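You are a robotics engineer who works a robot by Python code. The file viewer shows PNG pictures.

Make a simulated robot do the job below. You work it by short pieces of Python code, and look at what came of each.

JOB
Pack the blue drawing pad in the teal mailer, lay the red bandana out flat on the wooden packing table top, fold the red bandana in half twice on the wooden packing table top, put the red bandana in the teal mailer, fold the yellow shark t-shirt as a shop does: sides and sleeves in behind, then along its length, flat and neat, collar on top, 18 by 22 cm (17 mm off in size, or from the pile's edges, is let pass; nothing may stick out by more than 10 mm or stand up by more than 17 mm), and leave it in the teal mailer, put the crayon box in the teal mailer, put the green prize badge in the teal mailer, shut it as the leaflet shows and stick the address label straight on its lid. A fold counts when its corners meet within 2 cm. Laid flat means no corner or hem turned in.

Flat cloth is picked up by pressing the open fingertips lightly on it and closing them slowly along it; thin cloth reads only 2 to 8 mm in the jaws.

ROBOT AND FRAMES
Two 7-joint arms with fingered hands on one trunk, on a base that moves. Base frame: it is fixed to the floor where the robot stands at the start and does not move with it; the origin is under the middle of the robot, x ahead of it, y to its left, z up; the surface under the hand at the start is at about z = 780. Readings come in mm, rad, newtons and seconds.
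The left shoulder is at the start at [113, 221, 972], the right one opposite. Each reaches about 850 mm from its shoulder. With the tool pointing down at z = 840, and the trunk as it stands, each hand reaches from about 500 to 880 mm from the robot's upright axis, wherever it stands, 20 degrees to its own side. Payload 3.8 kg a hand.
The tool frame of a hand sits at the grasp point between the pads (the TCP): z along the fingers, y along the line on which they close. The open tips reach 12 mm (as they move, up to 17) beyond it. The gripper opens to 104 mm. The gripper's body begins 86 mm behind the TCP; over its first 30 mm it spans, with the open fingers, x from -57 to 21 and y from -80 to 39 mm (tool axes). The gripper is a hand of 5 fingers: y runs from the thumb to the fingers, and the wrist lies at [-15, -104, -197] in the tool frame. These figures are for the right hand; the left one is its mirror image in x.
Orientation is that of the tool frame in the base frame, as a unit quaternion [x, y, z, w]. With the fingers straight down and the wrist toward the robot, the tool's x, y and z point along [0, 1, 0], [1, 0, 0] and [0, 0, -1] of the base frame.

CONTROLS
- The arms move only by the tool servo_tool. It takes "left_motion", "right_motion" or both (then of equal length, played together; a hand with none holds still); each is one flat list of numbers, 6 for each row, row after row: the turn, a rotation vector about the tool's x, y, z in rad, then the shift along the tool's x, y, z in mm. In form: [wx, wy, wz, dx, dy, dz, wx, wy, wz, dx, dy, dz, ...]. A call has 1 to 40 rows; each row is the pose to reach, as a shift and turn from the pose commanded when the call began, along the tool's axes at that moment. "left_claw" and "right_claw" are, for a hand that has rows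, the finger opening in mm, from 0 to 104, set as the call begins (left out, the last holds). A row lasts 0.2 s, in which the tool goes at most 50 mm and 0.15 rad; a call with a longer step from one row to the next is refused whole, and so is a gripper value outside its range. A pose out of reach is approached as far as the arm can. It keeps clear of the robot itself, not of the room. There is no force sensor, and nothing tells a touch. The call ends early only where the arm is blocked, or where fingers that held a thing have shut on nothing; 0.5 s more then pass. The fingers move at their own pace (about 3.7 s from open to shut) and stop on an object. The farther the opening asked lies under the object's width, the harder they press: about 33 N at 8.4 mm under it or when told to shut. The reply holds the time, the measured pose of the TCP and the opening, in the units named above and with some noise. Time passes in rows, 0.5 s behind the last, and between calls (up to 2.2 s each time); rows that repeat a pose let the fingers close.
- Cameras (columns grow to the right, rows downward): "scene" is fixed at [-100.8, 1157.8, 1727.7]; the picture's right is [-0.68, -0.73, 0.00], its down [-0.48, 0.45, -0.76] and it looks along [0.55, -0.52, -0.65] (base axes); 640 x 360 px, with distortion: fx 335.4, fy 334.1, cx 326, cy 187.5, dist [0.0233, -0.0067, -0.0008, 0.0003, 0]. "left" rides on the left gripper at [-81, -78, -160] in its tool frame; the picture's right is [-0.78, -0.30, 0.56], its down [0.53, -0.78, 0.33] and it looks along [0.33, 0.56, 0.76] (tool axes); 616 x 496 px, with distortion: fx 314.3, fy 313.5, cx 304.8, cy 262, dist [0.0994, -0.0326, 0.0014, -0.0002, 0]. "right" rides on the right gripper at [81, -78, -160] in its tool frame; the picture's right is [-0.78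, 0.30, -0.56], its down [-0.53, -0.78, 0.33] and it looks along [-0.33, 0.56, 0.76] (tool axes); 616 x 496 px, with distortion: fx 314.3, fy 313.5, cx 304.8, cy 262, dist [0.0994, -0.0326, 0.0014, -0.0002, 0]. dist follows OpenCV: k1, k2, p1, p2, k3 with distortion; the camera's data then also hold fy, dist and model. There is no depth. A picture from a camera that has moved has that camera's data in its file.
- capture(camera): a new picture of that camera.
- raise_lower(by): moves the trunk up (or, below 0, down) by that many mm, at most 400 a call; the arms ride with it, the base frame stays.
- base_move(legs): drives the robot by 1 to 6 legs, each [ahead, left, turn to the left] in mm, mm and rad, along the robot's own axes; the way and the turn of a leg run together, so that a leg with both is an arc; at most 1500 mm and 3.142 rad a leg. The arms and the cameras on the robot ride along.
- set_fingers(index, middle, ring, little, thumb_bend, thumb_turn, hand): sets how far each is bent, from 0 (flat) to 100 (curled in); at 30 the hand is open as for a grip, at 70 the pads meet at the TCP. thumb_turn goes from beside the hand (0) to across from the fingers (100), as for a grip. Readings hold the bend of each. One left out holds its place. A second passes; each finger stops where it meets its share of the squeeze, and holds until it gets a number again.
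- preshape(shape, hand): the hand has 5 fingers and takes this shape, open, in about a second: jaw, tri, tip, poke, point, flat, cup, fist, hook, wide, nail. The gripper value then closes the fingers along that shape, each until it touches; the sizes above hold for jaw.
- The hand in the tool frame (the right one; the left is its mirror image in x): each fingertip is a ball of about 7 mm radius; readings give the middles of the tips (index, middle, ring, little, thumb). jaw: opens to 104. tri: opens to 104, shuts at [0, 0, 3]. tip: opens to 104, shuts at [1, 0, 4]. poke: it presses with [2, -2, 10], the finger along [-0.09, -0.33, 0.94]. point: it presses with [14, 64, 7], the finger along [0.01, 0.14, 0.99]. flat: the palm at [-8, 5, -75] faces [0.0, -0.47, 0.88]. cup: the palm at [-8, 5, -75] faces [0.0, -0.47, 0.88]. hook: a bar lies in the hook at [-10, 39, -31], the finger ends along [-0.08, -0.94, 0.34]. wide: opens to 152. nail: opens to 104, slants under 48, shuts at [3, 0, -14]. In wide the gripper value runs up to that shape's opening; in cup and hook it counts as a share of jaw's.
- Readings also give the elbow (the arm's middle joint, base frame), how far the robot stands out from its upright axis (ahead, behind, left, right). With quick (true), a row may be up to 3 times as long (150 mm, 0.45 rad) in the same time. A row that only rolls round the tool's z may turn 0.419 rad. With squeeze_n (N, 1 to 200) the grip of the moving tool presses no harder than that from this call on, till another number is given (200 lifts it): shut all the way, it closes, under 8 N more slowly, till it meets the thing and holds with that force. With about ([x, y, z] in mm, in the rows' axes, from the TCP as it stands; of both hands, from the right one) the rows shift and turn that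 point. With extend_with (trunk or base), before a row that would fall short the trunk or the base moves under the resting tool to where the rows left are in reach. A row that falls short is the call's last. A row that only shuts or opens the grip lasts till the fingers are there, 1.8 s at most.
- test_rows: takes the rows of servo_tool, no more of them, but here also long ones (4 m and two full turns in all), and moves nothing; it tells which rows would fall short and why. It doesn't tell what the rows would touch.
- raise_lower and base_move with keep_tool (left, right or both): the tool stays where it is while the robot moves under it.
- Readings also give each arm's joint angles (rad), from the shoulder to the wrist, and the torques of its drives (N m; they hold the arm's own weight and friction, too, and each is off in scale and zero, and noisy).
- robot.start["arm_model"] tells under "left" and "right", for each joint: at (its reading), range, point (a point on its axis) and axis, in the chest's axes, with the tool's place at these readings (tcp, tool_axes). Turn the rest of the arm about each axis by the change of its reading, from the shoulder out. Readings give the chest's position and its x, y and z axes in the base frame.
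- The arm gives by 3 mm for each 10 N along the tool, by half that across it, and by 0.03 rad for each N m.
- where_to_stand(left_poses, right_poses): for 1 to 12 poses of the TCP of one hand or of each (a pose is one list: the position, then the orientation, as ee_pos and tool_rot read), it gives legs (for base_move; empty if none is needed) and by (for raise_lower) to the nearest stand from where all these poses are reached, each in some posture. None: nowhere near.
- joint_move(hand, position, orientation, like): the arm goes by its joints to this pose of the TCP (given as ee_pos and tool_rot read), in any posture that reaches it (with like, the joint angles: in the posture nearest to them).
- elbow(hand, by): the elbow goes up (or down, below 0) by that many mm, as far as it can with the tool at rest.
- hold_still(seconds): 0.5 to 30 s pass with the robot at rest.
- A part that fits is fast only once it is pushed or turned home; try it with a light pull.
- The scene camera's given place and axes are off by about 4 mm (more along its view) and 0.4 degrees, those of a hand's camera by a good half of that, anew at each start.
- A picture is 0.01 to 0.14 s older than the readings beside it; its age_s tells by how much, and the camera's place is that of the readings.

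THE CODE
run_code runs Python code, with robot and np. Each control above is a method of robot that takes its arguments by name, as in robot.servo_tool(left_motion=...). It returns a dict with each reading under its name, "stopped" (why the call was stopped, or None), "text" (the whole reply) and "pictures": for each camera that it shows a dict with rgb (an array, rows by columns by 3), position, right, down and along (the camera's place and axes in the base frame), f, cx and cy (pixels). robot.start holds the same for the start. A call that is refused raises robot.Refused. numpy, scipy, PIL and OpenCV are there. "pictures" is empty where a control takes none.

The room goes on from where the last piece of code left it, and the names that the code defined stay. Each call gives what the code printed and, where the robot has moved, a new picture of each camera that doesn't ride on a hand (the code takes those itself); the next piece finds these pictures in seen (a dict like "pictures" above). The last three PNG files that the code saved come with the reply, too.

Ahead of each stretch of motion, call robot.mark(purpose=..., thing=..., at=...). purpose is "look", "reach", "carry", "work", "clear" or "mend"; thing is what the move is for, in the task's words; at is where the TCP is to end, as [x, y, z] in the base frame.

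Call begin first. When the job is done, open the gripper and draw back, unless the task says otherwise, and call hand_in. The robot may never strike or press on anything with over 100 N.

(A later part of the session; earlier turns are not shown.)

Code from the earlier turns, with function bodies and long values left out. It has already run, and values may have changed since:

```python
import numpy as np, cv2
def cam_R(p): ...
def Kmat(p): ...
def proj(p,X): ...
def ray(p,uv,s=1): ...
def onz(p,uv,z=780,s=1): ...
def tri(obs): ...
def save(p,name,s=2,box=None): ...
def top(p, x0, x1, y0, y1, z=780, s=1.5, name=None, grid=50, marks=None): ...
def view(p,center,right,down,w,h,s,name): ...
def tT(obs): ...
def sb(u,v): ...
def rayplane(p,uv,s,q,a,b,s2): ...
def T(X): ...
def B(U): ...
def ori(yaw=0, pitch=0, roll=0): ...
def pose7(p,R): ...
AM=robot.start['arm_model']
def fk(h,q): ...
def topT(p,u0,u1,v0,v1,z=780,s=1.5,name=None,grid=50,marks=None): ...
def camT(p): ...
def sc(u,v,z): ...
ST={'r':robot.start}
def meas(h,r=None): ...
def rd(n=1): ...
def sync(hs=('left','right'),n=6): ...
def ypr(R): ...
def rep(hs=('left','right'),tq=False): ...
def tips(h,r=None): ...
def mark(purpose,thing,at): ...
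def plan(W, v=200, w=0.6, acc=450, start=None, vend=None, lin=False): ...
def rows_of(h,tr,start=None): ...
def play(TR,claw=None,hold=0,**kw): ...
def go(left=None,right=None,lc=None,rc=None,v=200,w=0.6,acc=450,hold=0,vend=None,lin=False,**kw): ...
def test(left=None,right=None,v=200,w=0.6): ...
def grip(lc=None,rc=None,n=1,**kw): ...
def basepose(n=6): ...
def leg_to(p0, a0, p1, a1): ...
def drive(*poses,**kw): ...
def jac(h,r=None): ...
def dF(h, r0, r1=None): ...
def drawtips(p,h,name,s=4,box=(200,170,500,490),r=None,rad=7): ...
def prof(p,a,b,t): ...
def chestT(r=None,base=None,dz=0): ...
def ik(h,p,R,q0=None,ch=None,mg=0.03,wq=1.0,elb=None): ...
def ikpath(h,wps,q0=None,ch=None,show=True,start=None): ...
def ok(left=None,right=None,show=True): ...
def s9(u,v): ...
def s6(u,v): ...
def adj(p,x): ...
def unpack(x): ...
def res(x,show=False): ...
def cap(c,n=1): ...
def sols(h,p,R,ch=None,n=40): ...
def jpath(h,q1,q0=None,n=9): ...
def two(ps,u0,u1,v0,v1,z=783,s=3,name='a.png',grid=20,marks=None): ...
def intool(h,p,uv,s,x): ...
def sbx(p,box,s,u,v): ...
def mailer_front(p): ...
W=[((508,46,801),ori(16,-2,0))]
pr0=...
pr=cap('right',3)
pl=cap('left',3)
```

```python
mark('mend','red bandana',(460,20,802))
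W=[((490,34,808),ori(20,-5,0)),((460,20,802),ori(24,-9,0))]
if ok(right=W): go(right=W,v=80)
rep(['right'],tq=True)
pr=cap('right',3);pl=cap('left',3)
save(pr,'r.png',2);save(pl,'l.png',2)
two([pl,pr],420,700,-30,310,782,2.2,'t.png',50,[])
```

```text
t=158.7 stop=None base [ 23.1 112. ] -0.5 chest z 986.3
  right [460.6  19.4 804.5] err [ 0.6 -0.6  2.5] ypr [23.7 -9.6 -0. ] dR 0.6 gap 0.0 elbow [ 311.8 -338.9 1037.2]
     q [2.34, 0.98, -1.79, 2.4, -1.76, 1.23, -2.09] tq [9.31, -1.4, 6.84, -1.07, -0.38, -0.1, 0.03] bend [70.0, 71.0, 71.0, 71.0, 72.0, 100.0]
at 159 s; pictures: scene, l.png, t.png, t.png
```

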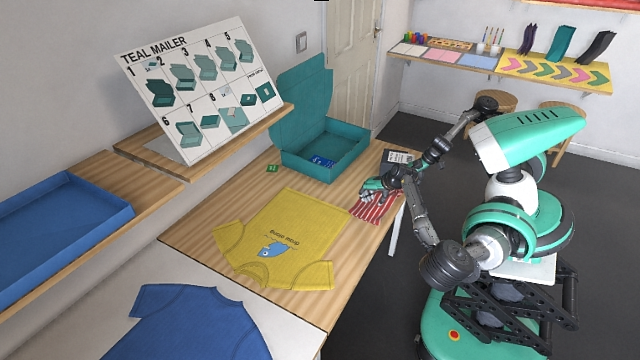

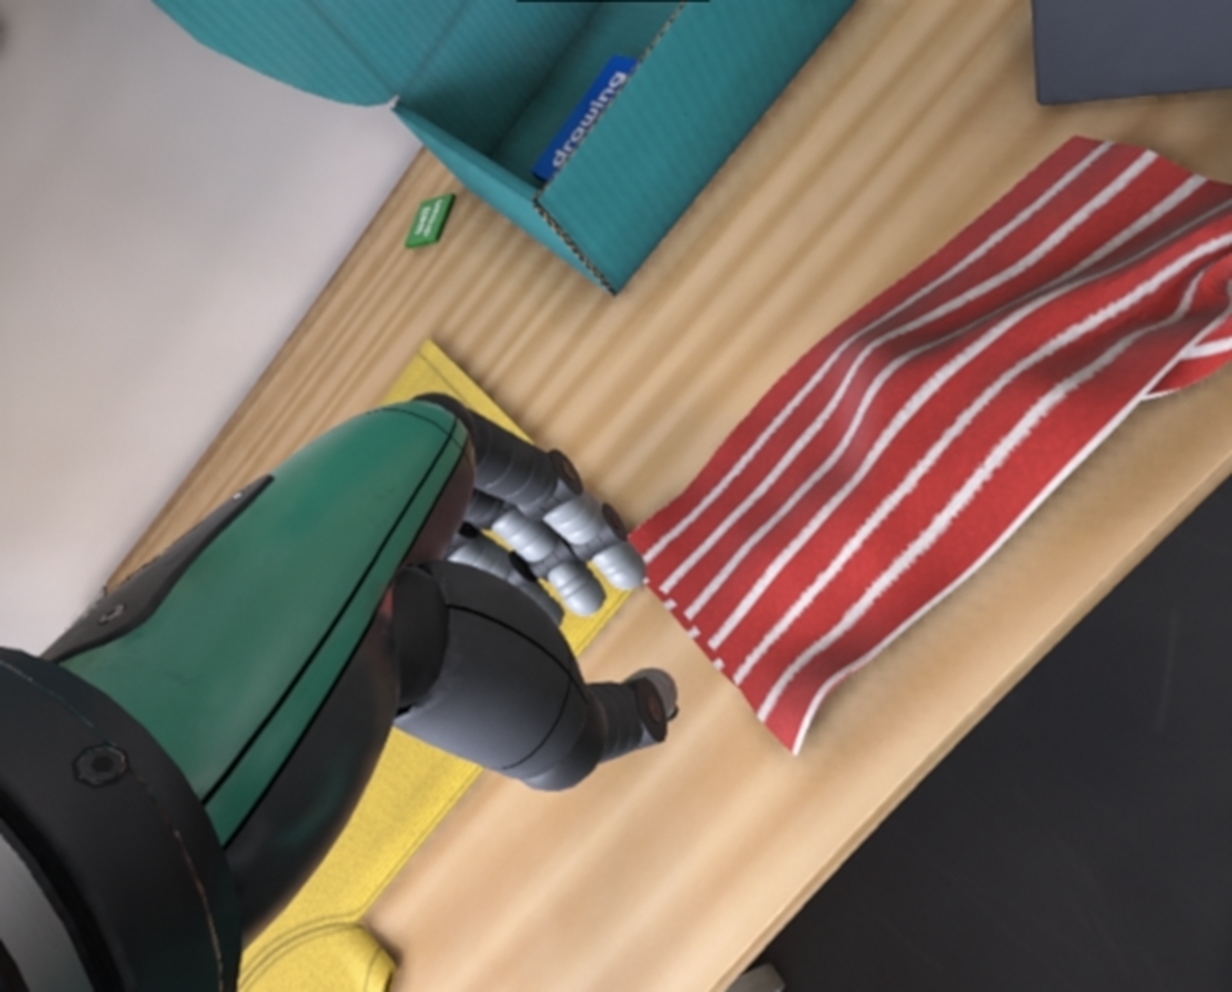

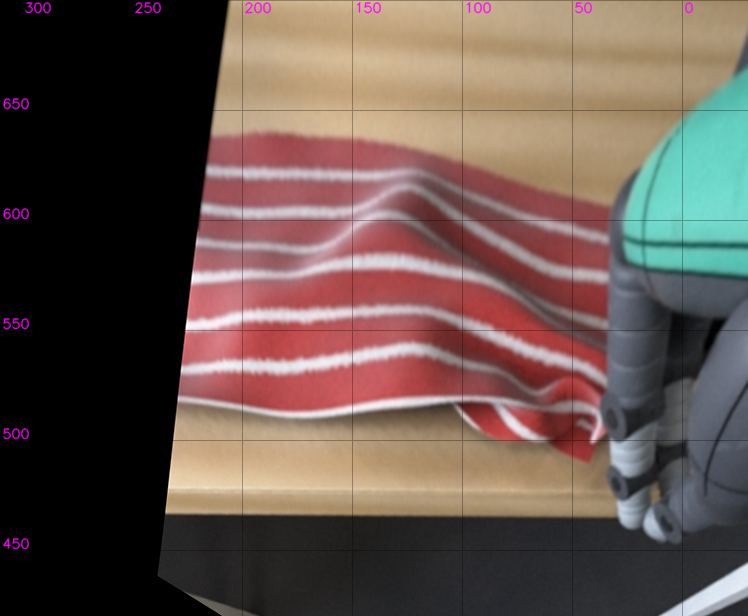

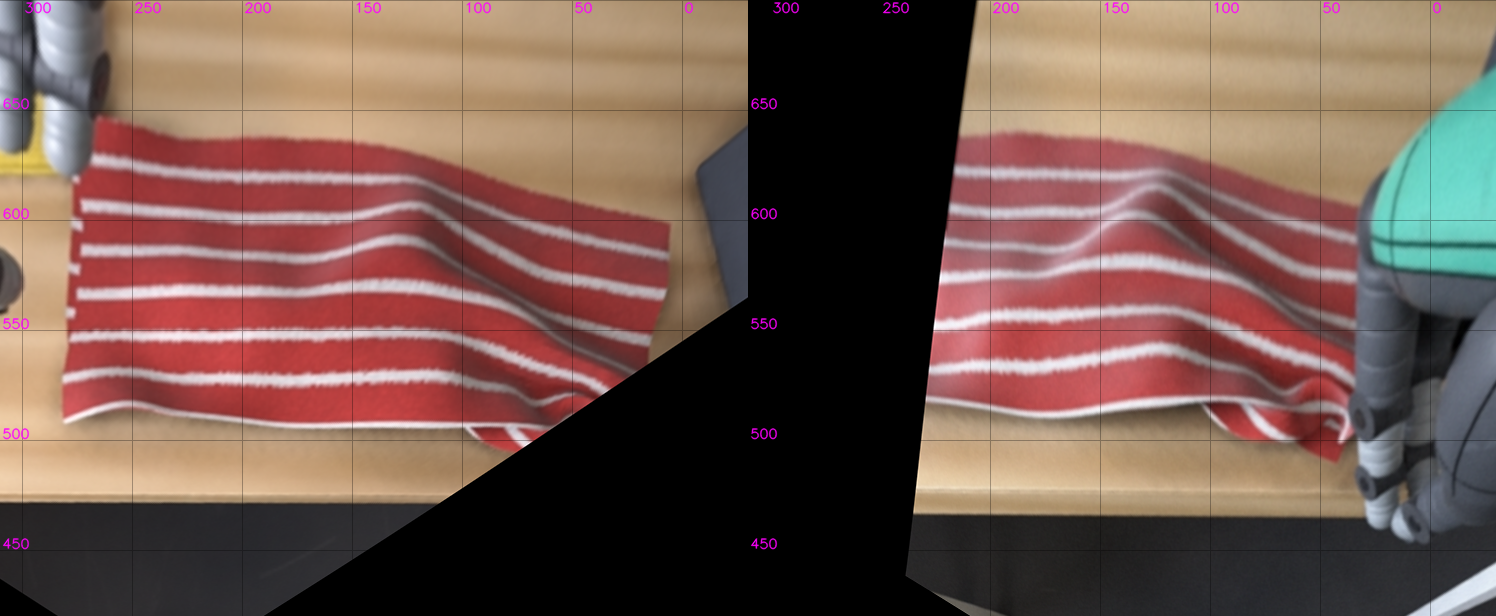

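```python
import inspect
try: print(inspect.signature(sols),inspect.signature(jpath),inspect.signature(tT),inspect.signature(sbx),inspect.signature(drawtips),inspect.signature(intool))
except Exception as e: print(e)
print(np.round(np.array(AM['left']['range']),2).tolist());print(np.round(np.array(AM['right']['range']),2).tolist())
for yw in [0,-15,-30]:
    print(yw,ok(left=[((570,120,870),ori(yw)),((592,30,830),ori(yw)),((592,30,788),ori(yw))]))
for b in [(23,112,-.5),(23,0,0),(0,30,0),(23,112,-15)]:
    for yw in [0,-15]:
        q,e,E=ik('left',(592,30,788),ori(yw),None,chestT(base=b));print(b,yw,round(e,1),np.round(q,2).tolist(),E)
        q,e,E=ik('left',(592,30,788),ori(yw),[2.23,0.61,-1.76,1.66,1.21,-1.21,1.15],chestT(base=b));print('   A',round(e,1),np.round(q,2).tolist(),E)
save(pr,'r.png',2)
```

```text
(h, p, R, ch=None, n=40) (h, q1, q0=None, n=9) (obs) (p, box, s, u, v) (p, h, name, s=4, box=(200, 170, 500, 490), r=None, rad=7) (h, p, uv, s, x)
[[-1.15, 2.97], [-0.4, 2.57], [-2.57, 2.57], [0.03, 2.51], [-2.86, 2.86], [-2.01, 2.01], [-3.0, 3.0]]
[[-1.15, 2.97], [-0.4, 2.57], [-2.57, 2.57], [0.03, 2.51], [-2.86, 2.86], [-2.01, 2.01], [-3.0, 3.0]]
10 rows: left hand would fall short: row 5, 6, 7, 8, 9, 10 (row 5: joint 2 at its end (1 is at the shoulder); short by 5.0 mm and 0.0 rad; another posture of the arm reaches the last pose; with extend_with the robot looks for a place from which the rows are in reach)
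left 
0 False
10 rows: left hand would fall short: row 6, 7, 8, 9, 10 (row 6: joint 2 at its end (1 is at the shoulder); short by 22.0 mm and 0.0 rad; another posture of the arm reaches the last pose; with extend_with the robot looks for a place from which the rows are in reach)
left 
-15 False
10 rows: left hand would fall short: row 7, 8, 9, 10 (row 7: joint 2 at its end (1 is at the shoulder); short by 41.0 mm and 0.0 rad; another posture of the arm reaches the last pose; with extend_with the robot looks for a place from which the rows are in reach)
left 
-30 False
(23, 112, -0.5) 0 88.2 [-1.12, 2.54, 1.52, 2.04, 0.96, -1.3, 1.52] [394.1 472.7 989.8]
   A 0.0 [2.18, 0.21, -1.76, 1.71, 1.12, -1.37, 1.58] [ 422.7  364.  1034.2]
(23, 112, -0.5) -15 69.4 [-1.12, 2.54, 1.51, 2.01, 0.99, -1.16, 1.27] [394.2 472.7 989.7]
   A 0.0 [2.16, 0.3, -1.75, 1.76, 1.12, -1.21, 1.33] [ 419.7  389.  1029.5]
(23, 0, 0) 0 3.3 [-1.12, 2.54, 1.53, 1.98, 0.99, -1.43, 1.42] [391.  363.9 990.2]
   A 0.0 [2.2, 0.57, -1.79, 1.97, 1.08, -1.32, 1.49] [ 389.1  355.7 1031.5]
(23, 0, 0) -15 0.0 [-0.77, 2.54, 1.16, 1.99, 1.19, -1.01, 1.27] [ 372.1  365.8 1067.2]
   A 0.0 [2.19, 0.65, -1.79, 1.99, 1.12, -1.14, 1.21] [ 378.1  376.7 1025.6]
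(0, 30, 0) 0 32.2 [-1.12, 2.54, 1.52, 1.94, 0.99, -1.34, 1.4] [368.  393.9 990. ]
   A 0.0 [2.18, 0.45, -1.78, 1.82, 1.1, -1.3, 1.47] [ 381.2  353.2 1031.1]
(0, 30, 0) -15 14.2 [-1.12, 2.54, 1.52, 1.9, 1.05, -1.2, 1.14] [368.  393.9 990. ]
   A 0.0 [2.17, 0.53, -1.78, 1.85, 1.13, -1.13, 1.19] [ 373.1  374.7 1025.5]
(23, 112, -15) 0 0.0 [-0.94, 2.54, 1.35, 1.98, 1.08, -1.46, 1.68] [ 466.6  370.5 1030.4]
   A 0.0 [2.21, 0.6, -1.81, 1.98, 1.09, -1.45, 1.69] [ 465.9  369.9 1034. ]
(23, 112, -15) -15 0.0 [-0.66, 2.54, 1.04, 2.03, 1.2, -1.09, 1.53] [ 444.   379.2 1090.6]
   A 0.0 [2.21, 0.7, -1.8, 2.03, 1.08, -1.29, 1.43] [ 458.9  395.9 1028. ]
at 159 s; pictures: scene, r.png
```

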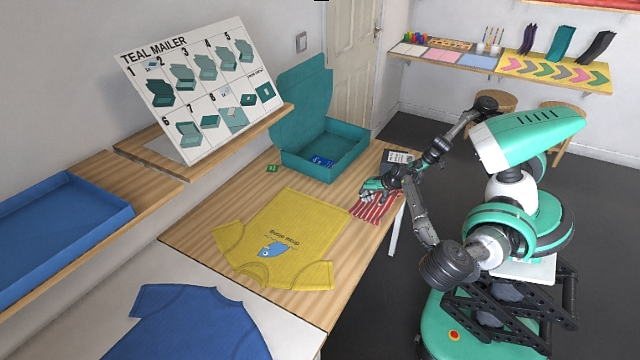

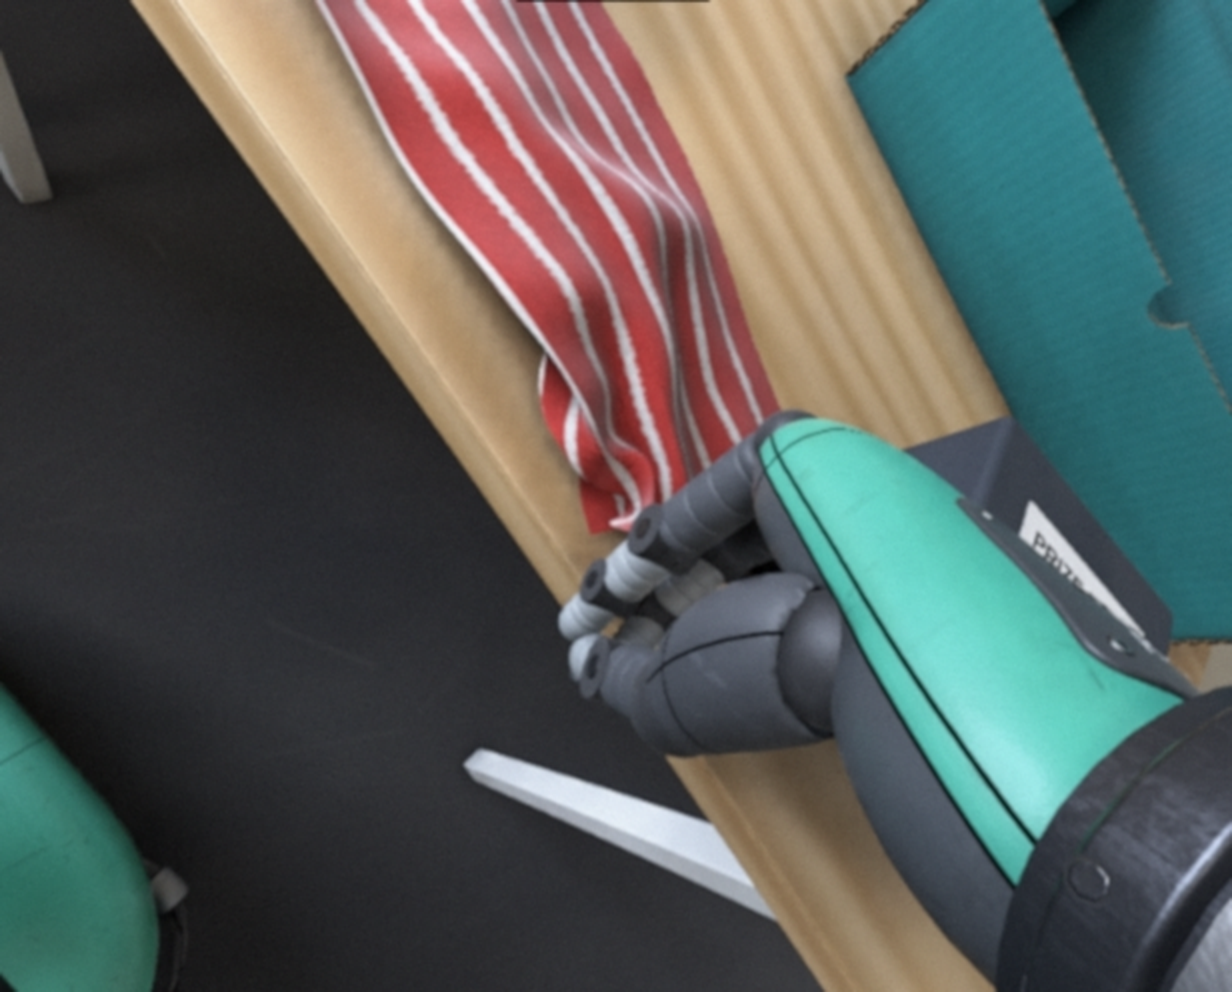

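```python
qA=[2.18,0.21,-1.76,1.71,1.12,-1.37,1.58]
for tgt,R in [((580,170,900),ori(-10)),((560,200,900),ori(-10,10)),((590,90,880),ori(-5))]:
    q,e,E=ik('left',tgt,R,[2.2,0.5,-1.76,1.8,1.15,-1.3,1.4]);print(tgt,e,np.round(q,2).tolist(),E)
    jpath('left',q,None,9)
```

```text
(580, 170, 900) 0.002417667412412763 [2.34, 0.74, -1.62, 2.0, 1.35, -1.35, 1.13] [ 355.7  505.8 1061.7]
  tcp [534.9 269.5 892.7] z [0.0, -0.0, -1.0] wrist [ 441.6  319.5 1089.7] elbow [ 245.3  583.6 1075.9]
  tcp [550.3 353.  907.2] z [0.03, -0.07, -1.0] wrist [ 440.9  390.4 1098.6] elbow [ 195.1  605.8 1057.9]
  tcp [553.4 401.3 906.3] z [0.06, -0.2, -0.98] wrist [ 436.6  445.  1091.9] elbow [ 167.   619.4 1018.5]
  tcp [559.5 405.4 895.2] z [0.06, -0.34, -0.94] wrist [ 441.6  469.3 1074.2] elbow [168.6 622.9 972.6]
  tcp [571.4 368.3 887. ] z [0.03, -0.46, -0.89] wrist [ 459.8  456.9 1059.4] elbow [198.8 616.  937. ]
  tcp [580.9 304.1 888.5] z [-0.03, -0.5, -0.87] wrist [ 482.4  410.4 1058.8] elbow [247.8 599.1 925.4]
  tcp [580.9 234.6 895. ] z [-0.09, -0.43, -0.9] wrist [ 495.3  340.8 1072.3] elbow [300.6 573.7 944.6]
  tcp [575.8 183.6 898. ] z [-0.09, -0.26, -0.96] wrist [ 492.1  265.3 1088.6] elbow [340.9 541.8 993.2]
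  tcp [580. 170. 900.] z [0.0, -0.0, -1.0] wrist [ 479.7  202.8 1097.2] elbow [ 355.7  505.8 1061.7]
(560, 200, 900) 0.0037279915392632846 [2.36, 0.93, -1.65, 2.25, 1.17, -1.3, 1.24] [ 318.8  548.3 1050.6]
  tcp [534.9 269.5 892.7] z [0.0, -0.0, -1.0] wrist [ 441.6  319.5 1089.7] elbow [ 245.3  583.6 1075.9]
  tcp [546.  344.4 904.3] z [0.05, -0.03, -1.0] wrist [ 435.2  377.8 1095.6] elbow [ 197.3  603.3 1064.2]
  tcp [546.9 388.6 905. ] z [0.08, -0.12, -0.99] wrist [ 426.4  422.  1090.4] elbow [ 167.2  616.7 1032.5]
  tcp [549.5 395.4 897.8] z [0.1, -0.23, -0.97] wrist [ 424.   441.6 1077.1] elbow [162.3 622.8 993. ]
  tcp [556.7 367.3 891.8] z [0.11, -0.33, -0.94] wrist [ 431.   432.2 1065. ] elbow [182.5 620.9 959.7]
  tcp [563.1 315.7 892.7] z [0.09, -0.38, -0.92] wrist [ 441.2  396.3 1062.1] elbow [220.9 611.2 945.2]
  tcp [563.1 258.2 897.6] z [0.07, -0.34, -0.94] wrist [ 445.6  342.9 1067.9] elbow [265.3 594.9 956.3]
  tcp [558.8 214.  900. ] z [0.09, -0.23, -0.97] wrist [ 439.4  285.4 1075.1] elbow [302.  573.3 993.5]
  tcp [560. 200. 900.] z [0.17, -0.03, -0.98] wrist [ 427.5  238.5 1076. ] elbow [ 318.8  548.3 1050.6]
(590, 90, 880) 0.0010622493345923457 [2.31, 0.45, -1.65, 1.84, 1.28, -1.4, 1.35] [ 396.3  430.4 1069. ]
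  tcp [534.9 269.5 892.7] z [0.0, -0.0, -1.0] wrist [ 441.6  319.5 1089.7] elbow [ 245.3  583.6 1075.9]
  tcp [555.5 363.6 906.7] z [0.04, -0.11, -0.99] wrist [ 444.6  404.  1096.7] elbow [ 191.8  609.3 1048.2]
  tcp [562.  414.  898.9] z [0.07, -0.29, -0.95] wrist [ 443.9  466.1 1081.6] elbow [166.5 622.1 996.9]
  tcp [574.2 408.1 879.7] z [0.06, -0.47, -0.88] wrist [ 457.3  486.9 1053.4] elbow [177.8 620.2 941.4]
  tcp [592.5 350.2 868.6] z [0.0, -0.6, -0.8] wrist [ 487.3  458.8 1033.3] elbow [222.1 603.4 902.4]
  tcp [602.8 260.5 872.7] z [-0.1, -0.62, -0.77] wrist [ 517.7  387.2 1036.2] elbow [285.1 573.1 895.6]
  tcp [595.9 168.7 881.5] z [-0.18, -0.52, -0.83] wrist [ 527.9  289.6 1056.9] elbow [346.9 531.8 926.4]
  tcp [583.3 105.1 881.5] z [-0.16, -0.31, -0.94] wrist [ 512.2  190.5 1075.5] elbow [388.2 483.  989. ]
  tcp [590.  90. 880.] z [0.0, -0.0, -1.0] wrist [ 487.2  113.9 1077.2] elbow [ 396.3  430.4 1069. ]
at 159 s; pictures: none, as the robot has not moved
```

```python
mark('clear','red bandana',(480,-190,915))
W=[((458,10,865),ori(24,-9)),((465,-70,905),ori(26,-5)),((480,-190,915),ori(28,0))]
if ok(right=W):
    go(right=W,rc=45,v=260)
    mark('mend','red bandana',(585,130,885))
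    q,e,E=ik('left',(585,130,885),ori(-5),[2.2,0.5,-1.76,1.8,1.15,-1.3,1.4])
    p7=pose7((585,130,885),ori(-5))
    r=robot.joint_move(hand='left',position=p7[:3],orientation=p7[3:],like=[float(x) for x in q]);ST['r']=r;print(r['text'][:200]);sync(['left'])
rep(tq=True)
pr=cap('right',3);pl=cap('left',3)
save(pr,'r.png',2);save(pl,'l.png',2)
```

```text
clock: 167.8
left_ee_pos: [517.8, 301.7, 884.5]
left_tool_rot: [0.629, 0.777, 0.0, -0.002]
left_finger_gap: 26.6
left_shape: wide
left_bend: [60.0, 60.0, 60.0, 60.0, 60.0, 100.0]
left_fingertips: [[-6
t=167.8 stop=None base [ 23. 112.] -0.5 chest z 986.1
  left [585.  130.  884.5] err [0. 0. 0.] ypr [-5.7 -0.1  0.2] dR 0.0 gap 26.6 elbow [ 363.1  460.3 1107.9]
     q [-0.62, 2.59, 1.3, 1.93, 1.41, -1.25, 1.32] tq [14.08, -0.67, 6.61, -2.98, -0.72, 0.19, -0.02] bend [60.0, 60.0, 60.0, 60.0, 60.0, 100.0]
  right [ 482.  -189.7  917.6] err [2.  0.3 2.6] ypr [27.8 -0.8  0.2] dR 0.9 gap 44.9 elbow [ 144.8 -404.1  975. ]
     q [2.47, 1.64, -1.59, 2.22, -1.37, 1.36, -3.0] tq [5.87, -5.16, 7.37, -1.02, 0.04, -0.6, 0.09] bend [52.0, 53.0, 53.0, 53.0, 52.0, 100.0]
at 168 s; pictures: scene, r.png, l.png
```

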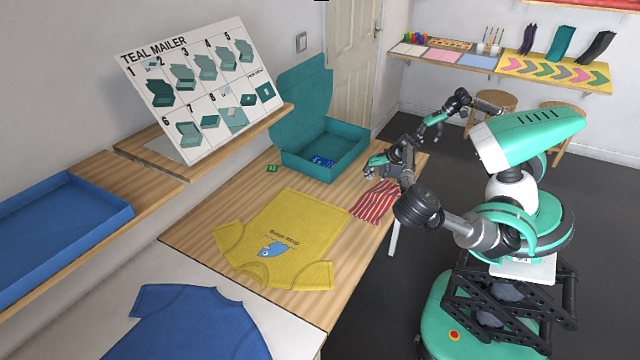

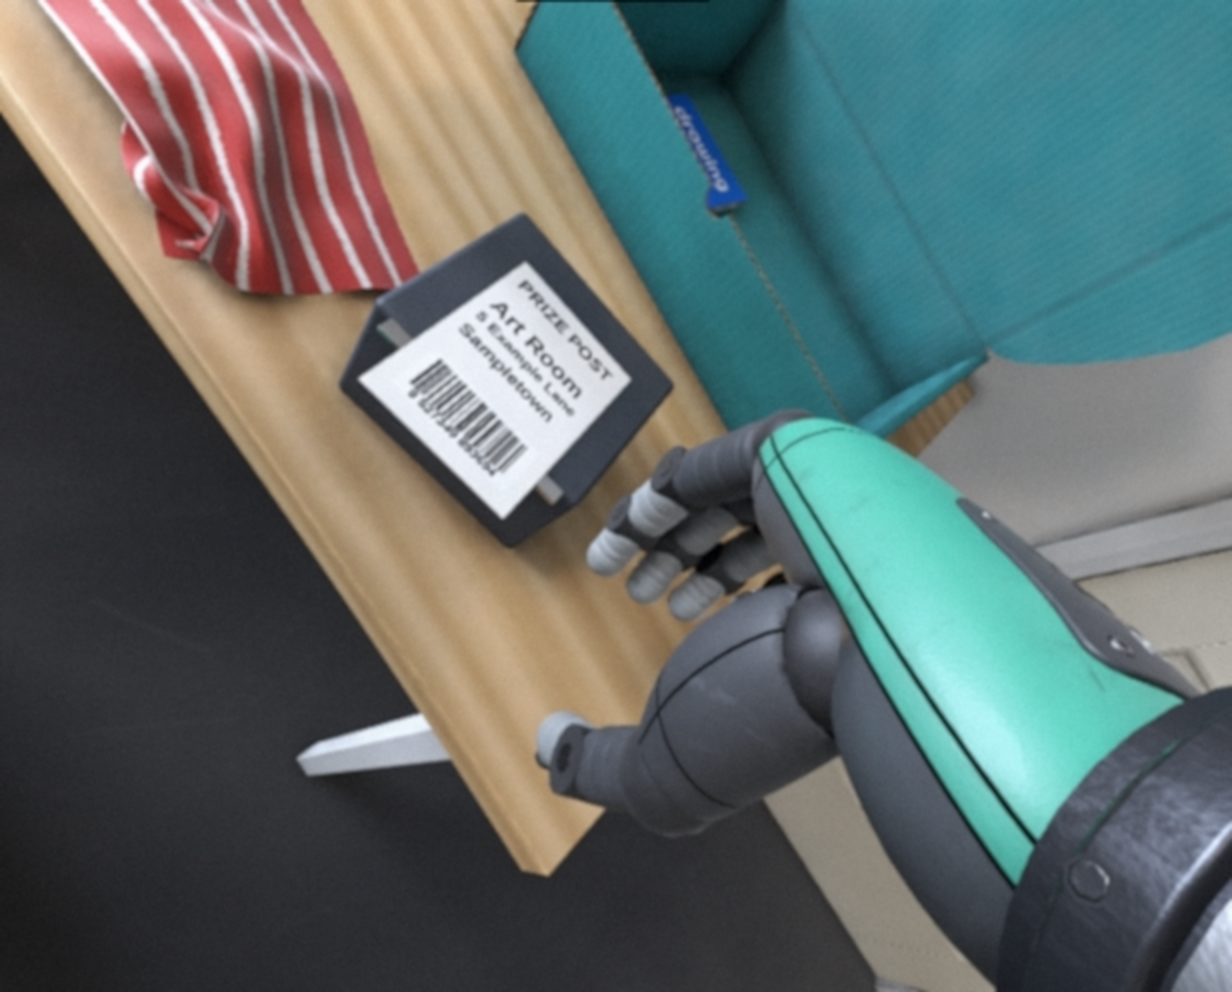

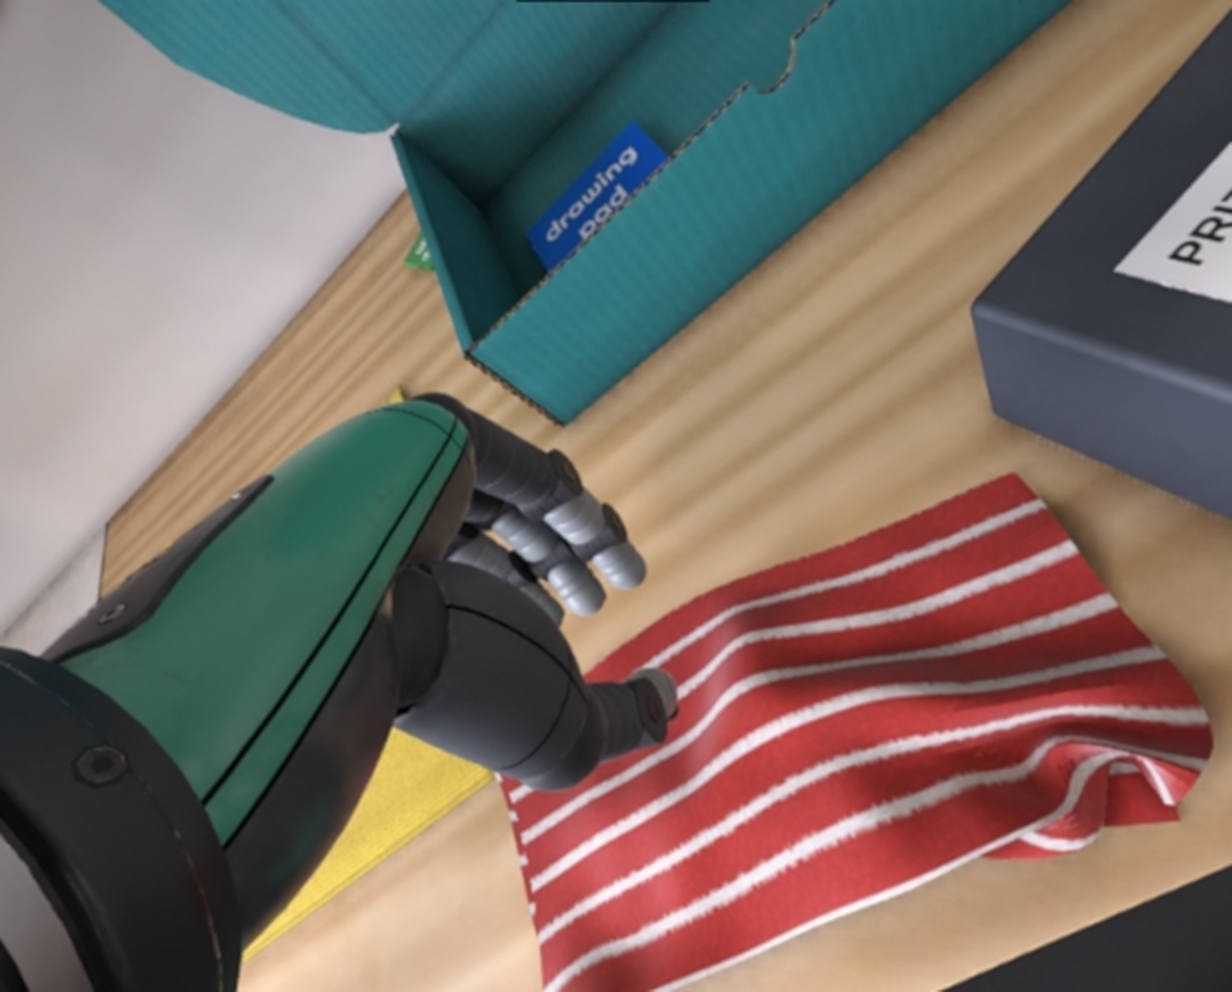

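```python
print(r['text']);print(q)
print([k for k in r if k!='pictures'])
print(test(left=[((592,30,830),ori(0))])['text'])
S=sols('left',np.array((585,130,885.)),ori(-5))
print(S)
```

```text
clock: 167.8
left_ee_pos: [517.8, 301.7, 884.5]
left_tool_rot: [0.629, 0.777, 0.0, -0.002]
left_finger_gap: 26.6
left_shape: wide
left_bend: [60.0, 60.0, 60.0, 60.0, 60.0, 100.0]
left_fingertips: [[-6.3, 19.2, 3.8], [11.5, 19.7, 4.4], [27.2, 19.5, 1.1], [43.0, 22.8, -12.2], [0.0, -20.9, 3.2]]
left_joint angles: [-0.625, 2.588, 1.297, 1.929, 1.41, -1.246, 1.323]
left_joint torques: [14.08, -0.67, 6.61, -2.98, -0.72, 0.19, -0.02]
left_elbow: [206.0, 548.9, 1107.9]
right_ee_pos: [516.9, -34.2, 917.6]
right_tool_rot: [0.379, 0.926, -0.006, -0.004]
right_finger_gap: 44.9
right_shape: jaw
right_bend: [52.0, 53.0, 53.0, 53.0, 52.0, 100.0]
right_fingertips: [[5.8, 30.9, 3.6], [-11.7, 28.3, 3.5], [-27.5, 30.3, 0.3], [-41.9, 31.8, -10.9], [-0.7, -31.5, 2.7]]
right_joint angles: [2.47, 1.644, -1.592, 2.218, -1.368, 1.365, -2.998]
right_joint torques: [5.87, -5.16, 7.37, -1.02, 0.04, -0.6, 0.09]
right_elbow: [260.8, -341.0, 975.0]
trunk travel left (down, up): [-77.0, 379.0]
robot x, y, heading: [-12.1, 113.7, 0.301]
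stands out: [620.0, 380.0, 420.0, 580.0]
chest position: [62.5, 135.4, 986.1]
chest axes: [[0.8869, 0.2828, -0.3654], [-0.3038, 0.9527, 0.0001], [0.3481, 0.1109, 0.9309]]
[ 2.3  0.6 -1.6  1.9  1.3 -1.4  1.3]
['stopped', 'text', 'clock', 'left_ee_pos', 'left_tool_rot', 'left_finger_gap', 'left_shape', 'left_bend', 'left_fingertips', 'left_joint angles', 'left_joint torques', 'left_elbow', 'right_ee_pos', 'right_tool_rot', 'right_finger_gap', 'right_shape', 'right_bend', 'right_fingertips', 'right_joint angles', 'right_joint torques', 'right_elbow', 'trunk travel left (down, up)', 'robot x, y, heading', 'stands out', 'chest position', 'chest axes']
5 rows: left hand would fall short: row 1, 2, 3, 4, 5 (row 1: joint 2 at its end (1 is at the shoulder); short by 16.0 mm and 0.0 rad; another posture of the arm reaches the last pose; with extend_with the robot looks for a place from which the rows are in reach)
left fingertips at the last pose, as now bent (base frame): [[573.0, 196.0, 823.0], [568.0, 212.0, 823.0], [563.0, 228.0, 826.0], [561.0, 244.0, 839.0], [532.0, 190.0, 824.0]]
left hand would fall short: row 1, 2, 3, 4, 5 (row 1: joint 2 at its end (1 is at the shoulder); short by 16.0 mm and 0.0 rad; another posture of the arm reaches the last pose; with extend_with the robot looks for a place from which the rows are in reach)
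left fingertips at the last pose, as now bent (base frame): [[573.0, 196.0, 823.0], [568.0, 212.0, 823.0], [563.0, 228.0, 826.0], [561.0, 244.0, 839.0], [532.0, 190.0, 824.0]]
[(np.float64(0.5887968121949965), array([ 2.4,  0.6, -1.7,  1.9, -1.8,  1.4, -1.8]), array([ 375.8,  465.7, 1078. ])), (np.float64(0.5436943804648711), array([ 2.4,  0.6, -1.7,  1.9, -1.8,  1.3, -1.8]), array([ 372. ,  464.4, 1087.8])), (np.float64(0.5366039309082045), array([ 2.2,  0.6, -1.5,  1.9,  1.2, -1.5,  1.3]), array([ 387.6,  467. , 1043.8])), (np.float64(0.41442257890181655), array([ 2. ,  0.6, -1.4,  1.9,  1.1, -1.6,  1.2]), array([ 397.8,  462.8, 1005.3])), (np.float64(0.3828526100431049), array([ 2. ,  0.6, -1.3,  1.9,  1.1, -1.6,  1.2]), array([399.9, 460.7, 995.1])), (np.float64(0.2985855413747269), array([ 1.9,  0.5, -1.2,  1.9,  1. , -1.7,  1.2]), array([404.7, 452.6, 967.3])), (np.float64(0.2673296821373614), array([ 1.8,  0.5, -1.1,  1.9, -2.2,  1.7, -2. ]), array([406. , 448.9, 956.6])), (np.float64(0.2552637722051354), array([ 1.8,  0.5, -1.1,  1.9,  1. , -1.8,  1.1]), array([406.5, 447.1, 952.7])), (np.float64(0.2404437165647011), array([ 1.8,  0.5, -1.1,  1.9,  1. , -1.8,  1.1]), array([407. , 445. , 947.7])), (np.float64(0.23824777713554712), array([ 1.8,  0.5, -1.1,  1.9,  1. , -1.8,  1.1]), array([407.1, 444.6, 946.9])), (np.float64(0.18462655882577694), array([ 1.7,  0.5, -1. ,  1.9,  0.9, -1.8,  1.1]), array([408.4, 435.7, 928.6])), (np.float64(0.14750154394194825), array([ 1.7,  0.4, -1. ,  1.9,  0.8, -1.9,  1.1]), array([408.8, 428.4, 915.7])), (np.float64(0.13671592757392093), array([ 1.7,  0.4, -1. ,  1.9,  0.8, -1.9,  1. ]), array([408.8, 426.1, 911.9])), (np.float64(0.10113719946290489), array([ 2.9,  0.4, -2.2,  1.9, -1.5,  0.9, -1.8]), array([ 320. ,  422.5, 1182.8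])), (np.float64(0.09866134150918238), array([ 1.6,  0.4, -0.9,  1.9,  0.8, -1.9,  1. ]), array([408.5, 417.2, 898.5])), (np.float64(0.050000000000000266), array([ 2.9,  0.4, -2.3,  1.9, -1.4,  0.9, -1.8]), array([ 311.7,  412.9, 1193.5])), (np.float64(0.050000000000000266), array([ 1.5,  0.3, -0.8,  1.9, -2.4,  2. , -2.2]), array([407.1, 403.8, 880.9]))]
at 168 s; pictures: scene
```

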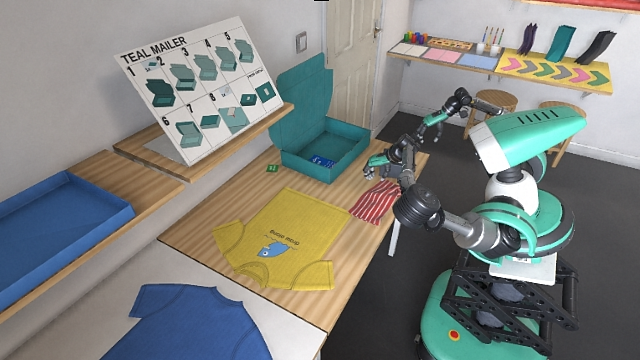

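```python
two([pl,pr],440,700,-70,200,782,2.6,'t.png',50,[])
print(T(onz(pl,(1017,473),782,2)),T(onz(pl,(995,412),780,2)),T(onz(pl,(1230,520),780,2)))
print(tT([(pl,(975,305),2),(pr,(523,214),2)]))
print(tT([(pl,(1179,820),2),(pr,(165,256),2)]),tT([(pl,(1172,803),2),(pr,(178,243),2)]),tT([(pl,(1210,718),2),(pr,(243,290),2)]))
for b in [(23,12,-.5),(23,0,-3),(23,30,-8),(0,0,-3),(40,-10,-3)]:
    for yw in [0,-10]:
        q,e,E=ik('left',(592,32,788),ori(yw),None,chestT(base=b),mg=0.05);print(b,yw,round(e,1),np.round(q,2).tolist(),E)
```

```text
[598.1   3.2 782. ] [624.2  -8.5 780. ] [549.3 -26.2 780. ]
(array([627.6, -11.6, 848. ]), [1.6, 1.6])
(array([491. ,  42.7, 777. ]), [2.6, 2.6]) (array([495.3,  41.5, 786.5]), [2.6, 2.6]) (array([509.1,  17.8, 782.3]), [2.8, 2.8])
(23, 12, -0.5) 0 12.5 [-1.1, 2.52, 1.51, 2.0, 1.0, -1.4, 1.44] [391.  377.7 994.3]
(23, 12, -0.5) -10 0.0 [-1.07, 2.52, 1.48, 1.98, 1.04, -1.29, 1.28] [ 390.3  377.7 1000.9]
(23, 0, -3) 0 0.0 [-0.79, 2.52, 1.19, 2.03, 1.14, -1.23, 1.56] [ 389.9  351.7 1062.5]
(23, 0, -3) -10 0.0 [-0.76, 2.47, 1.15, 2.04, 1.16, -1.1, 1.38] [ 381.2  364.7 1064.6]
(23, 30, -8) 0 0.0 [-0.74, 2.49, 1.14, 2.06, 1.16, -1.25, 1.63] [ 412.3  355.8 1071.1]
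(23, 30, -8) -10 0.0 [-0.75, 2.43, 1.14, 2.08, 1.15, -1.15, 1.45] [ 405.7  372.6 1064.7]
(0, 0, -3) 0 0.0 [-0.88, 2.52, 1.27, 1.94, 1.11, -1.26, 1.47] [ 374.1  350.7 1042.2]
(0, 0, -3) -10 0.0 [-0.78, 2.49, 1.15, 1.96, 1.18, -1.07, 1.32] [ 363.2  358.  1062.4]
(40, -10, -3) 0 0.0 [-0.74, 2.48, 1.14, 2.11, 1.15, -1.23, 1.59] [ 397.5  351.8 1070.9]
(40, -10, -3) -10 0.0 [-0.74, 2.41, 1.15, 2.12, 1.14, -1.11, 1.4] [ 389.4  367.6 1064.3]
at 168 s; pictures: t.png, t.png
```

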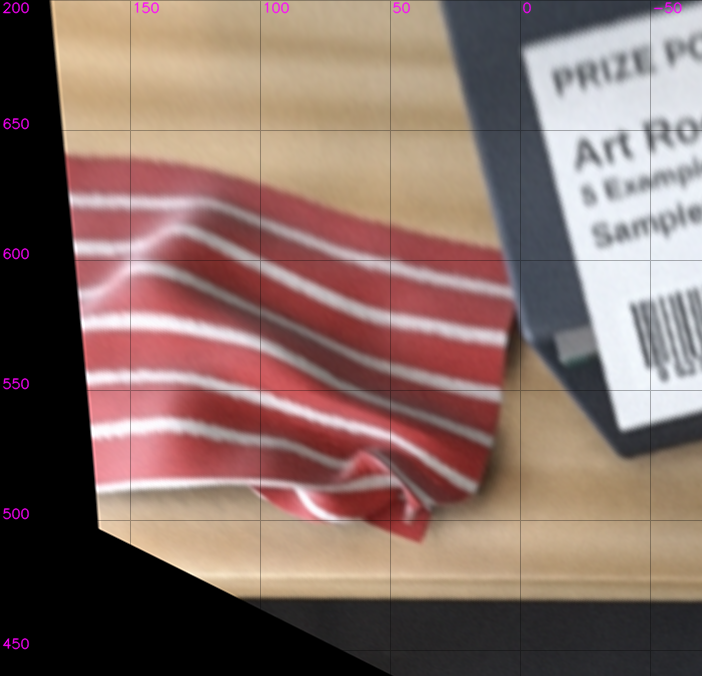

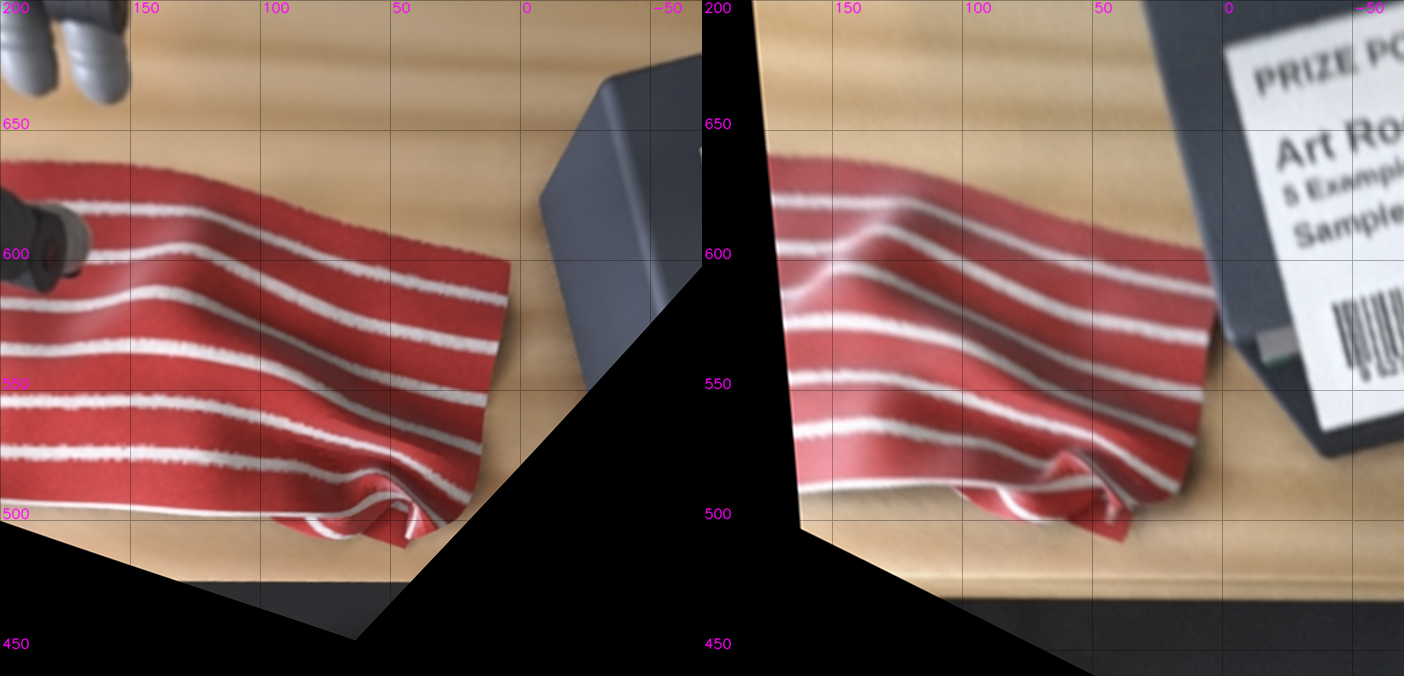

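```python
mark('mend','red bandana',(599,30,786))
drive((15,2,-1.5));rep()
W=[((592,30,850),ori(-10)),((598,30,803),ori(-10))]
if ok(left=W): go(left=W,lc=36,v=160)
rep(['left'],tq=True)
pl=cap('left',3)
topT(pl,480,680,-40,140,782,4,'t.png',50,[t[:2] for t in tips('left')]);save(pl,'l.png',2)
print(tips('left'))
```

```text
t=169.4 stop=None base [17.3 -1.3] -1.4 chest z 986.0
  left [578.2   8.7 884.7] err [0. 0. 0.] ypr [-6.7 -0.1  0.2] dR 0.0 gap 26.6 elbow [ 362.7  344.1 1108.1]
  right [ 469.4 -309.   917.8] err [0. 0. 0.] ypr [26.8 -0.8  0.2] dR 0.0 gap 44.9 elbow [ 128.2 -516.3  975.1]
t=171.7 stop=None base [17.3 -0.9] -1.4 chest z 987.2
  left [595.3  25.2 802.1] err [-2.7 -4.8 -0.9] ypr [-9.8 -0.  -0.3] dR 0.4 gap 35.4 elbow [ 375.8  358.7 1064.1]
     q [-0.79, 2.53, 1.22, 1.96, 1.2, -1.12, 1.33] tq [13.88, -0.36, 7.01, -1.96, -0.79, 0.19, 0.03] bend [56.0, 56.0, 56.0, 56.0, 57.0, 100.0]
[[618.8  15.3 798.5]
 [622.2  31.7 797.9]
 [624.2  48.6 801.4]
 [629.   63.1 813.4]
 [569.4  29.9 799.4]]
at 172 s; pictures: scene, t.png, l.png
```

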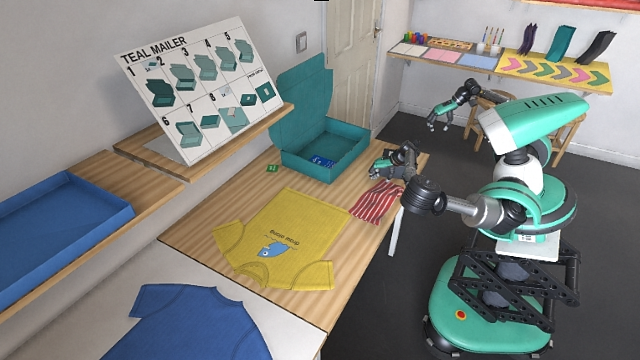

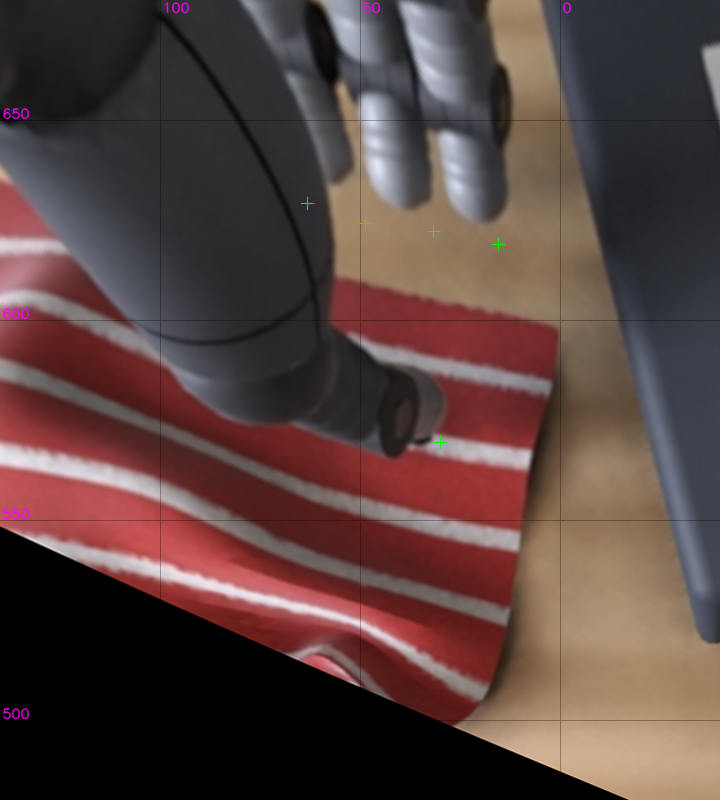

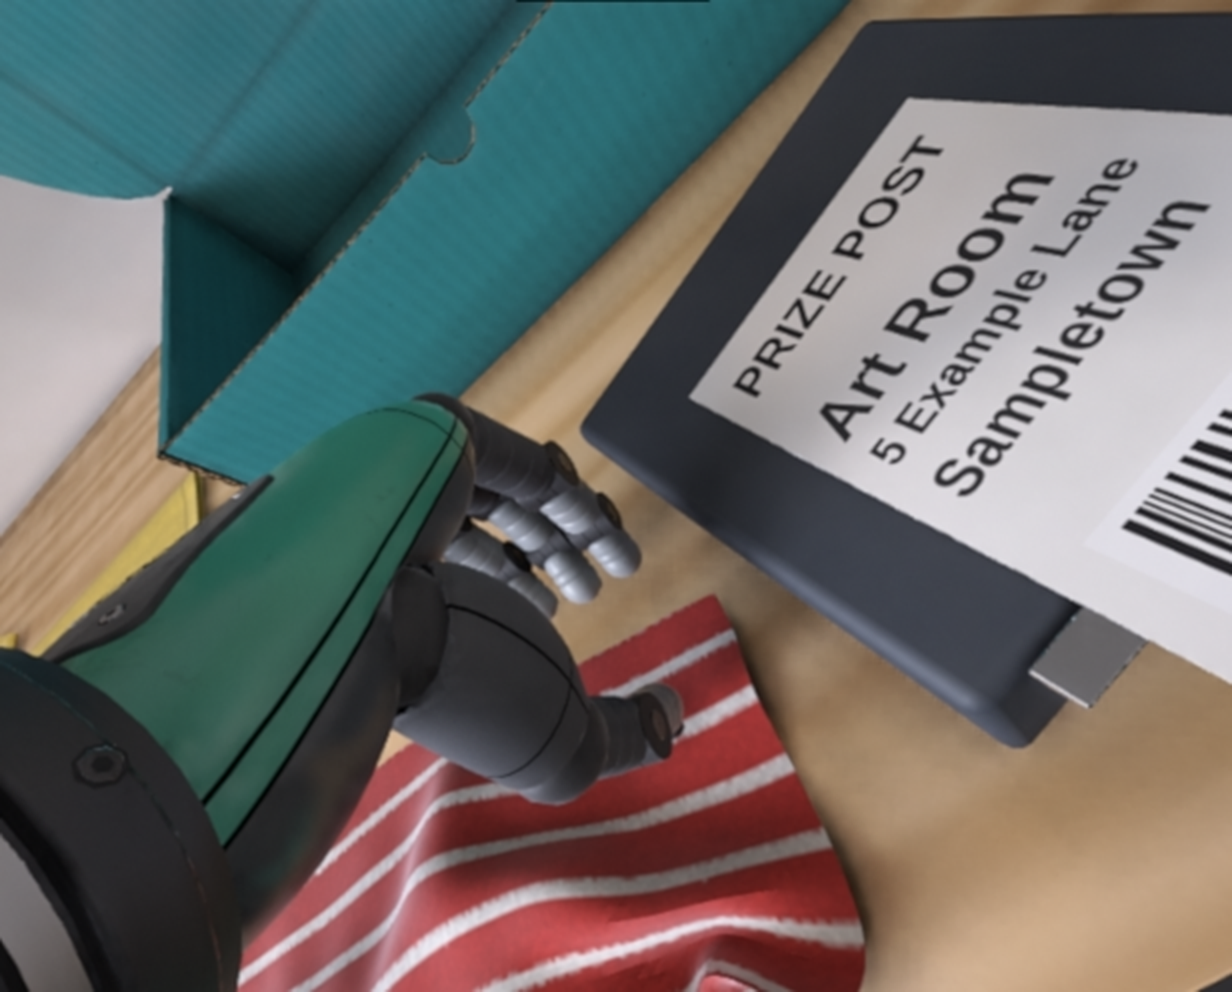

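```python
r0=ST['r']
go(left=[((600,29,786.5),ori(-10))],v=60)
print(dF('left',r0));rep(['left'])
grip(lc=0,n=1,squeeze_n=25)
pa=cap('left',2);rep(['left'])
W=[((596,32,815),ori(-10)),((575,45,850),ori(-10))]
if ok(left=W): go(left=W,v=120)
pl=cap('left',3);rep(['left'])
save(pa,'a.png',4,(220,220,460,460));save(pl,'l.png',2)
```

```text
[-1.1  0.5  5.5]
t=172.5 stop=None base [17.2 -0.9] -1.4 chest z 987.2
  left [596.9  24.1 789.3] err [-3.1 -4.9  2.8] ypr [-9.9 -0.  -0.3] dR 0.3 gap 36.0 elbow [ 379.1  355.6 1060.2]
t=174.6 stop=None base [17.3 -0.9] -1.4 chest z 986.8
  left [596.8  23.9 788.9] err [-3.2 -5.1  2.4] ypr [-9.9 -0.  -0.3] dR 0.3 gap 0.0 elbow [ 379.1  355.6 1060.2]
t=176.9 stop=None base [17.4 -0.8] -1.4 chest z 985.2
  left [572.2  40.8 848.7] err [-2.8 -4.2 -1.3] ypr [-9.8 -0.  -0.3] dR 0.4 gap 0.0 elbow [ 354.4  380.3 1081. ]
at 177 s; pictures: scene, a.png, l.png
```

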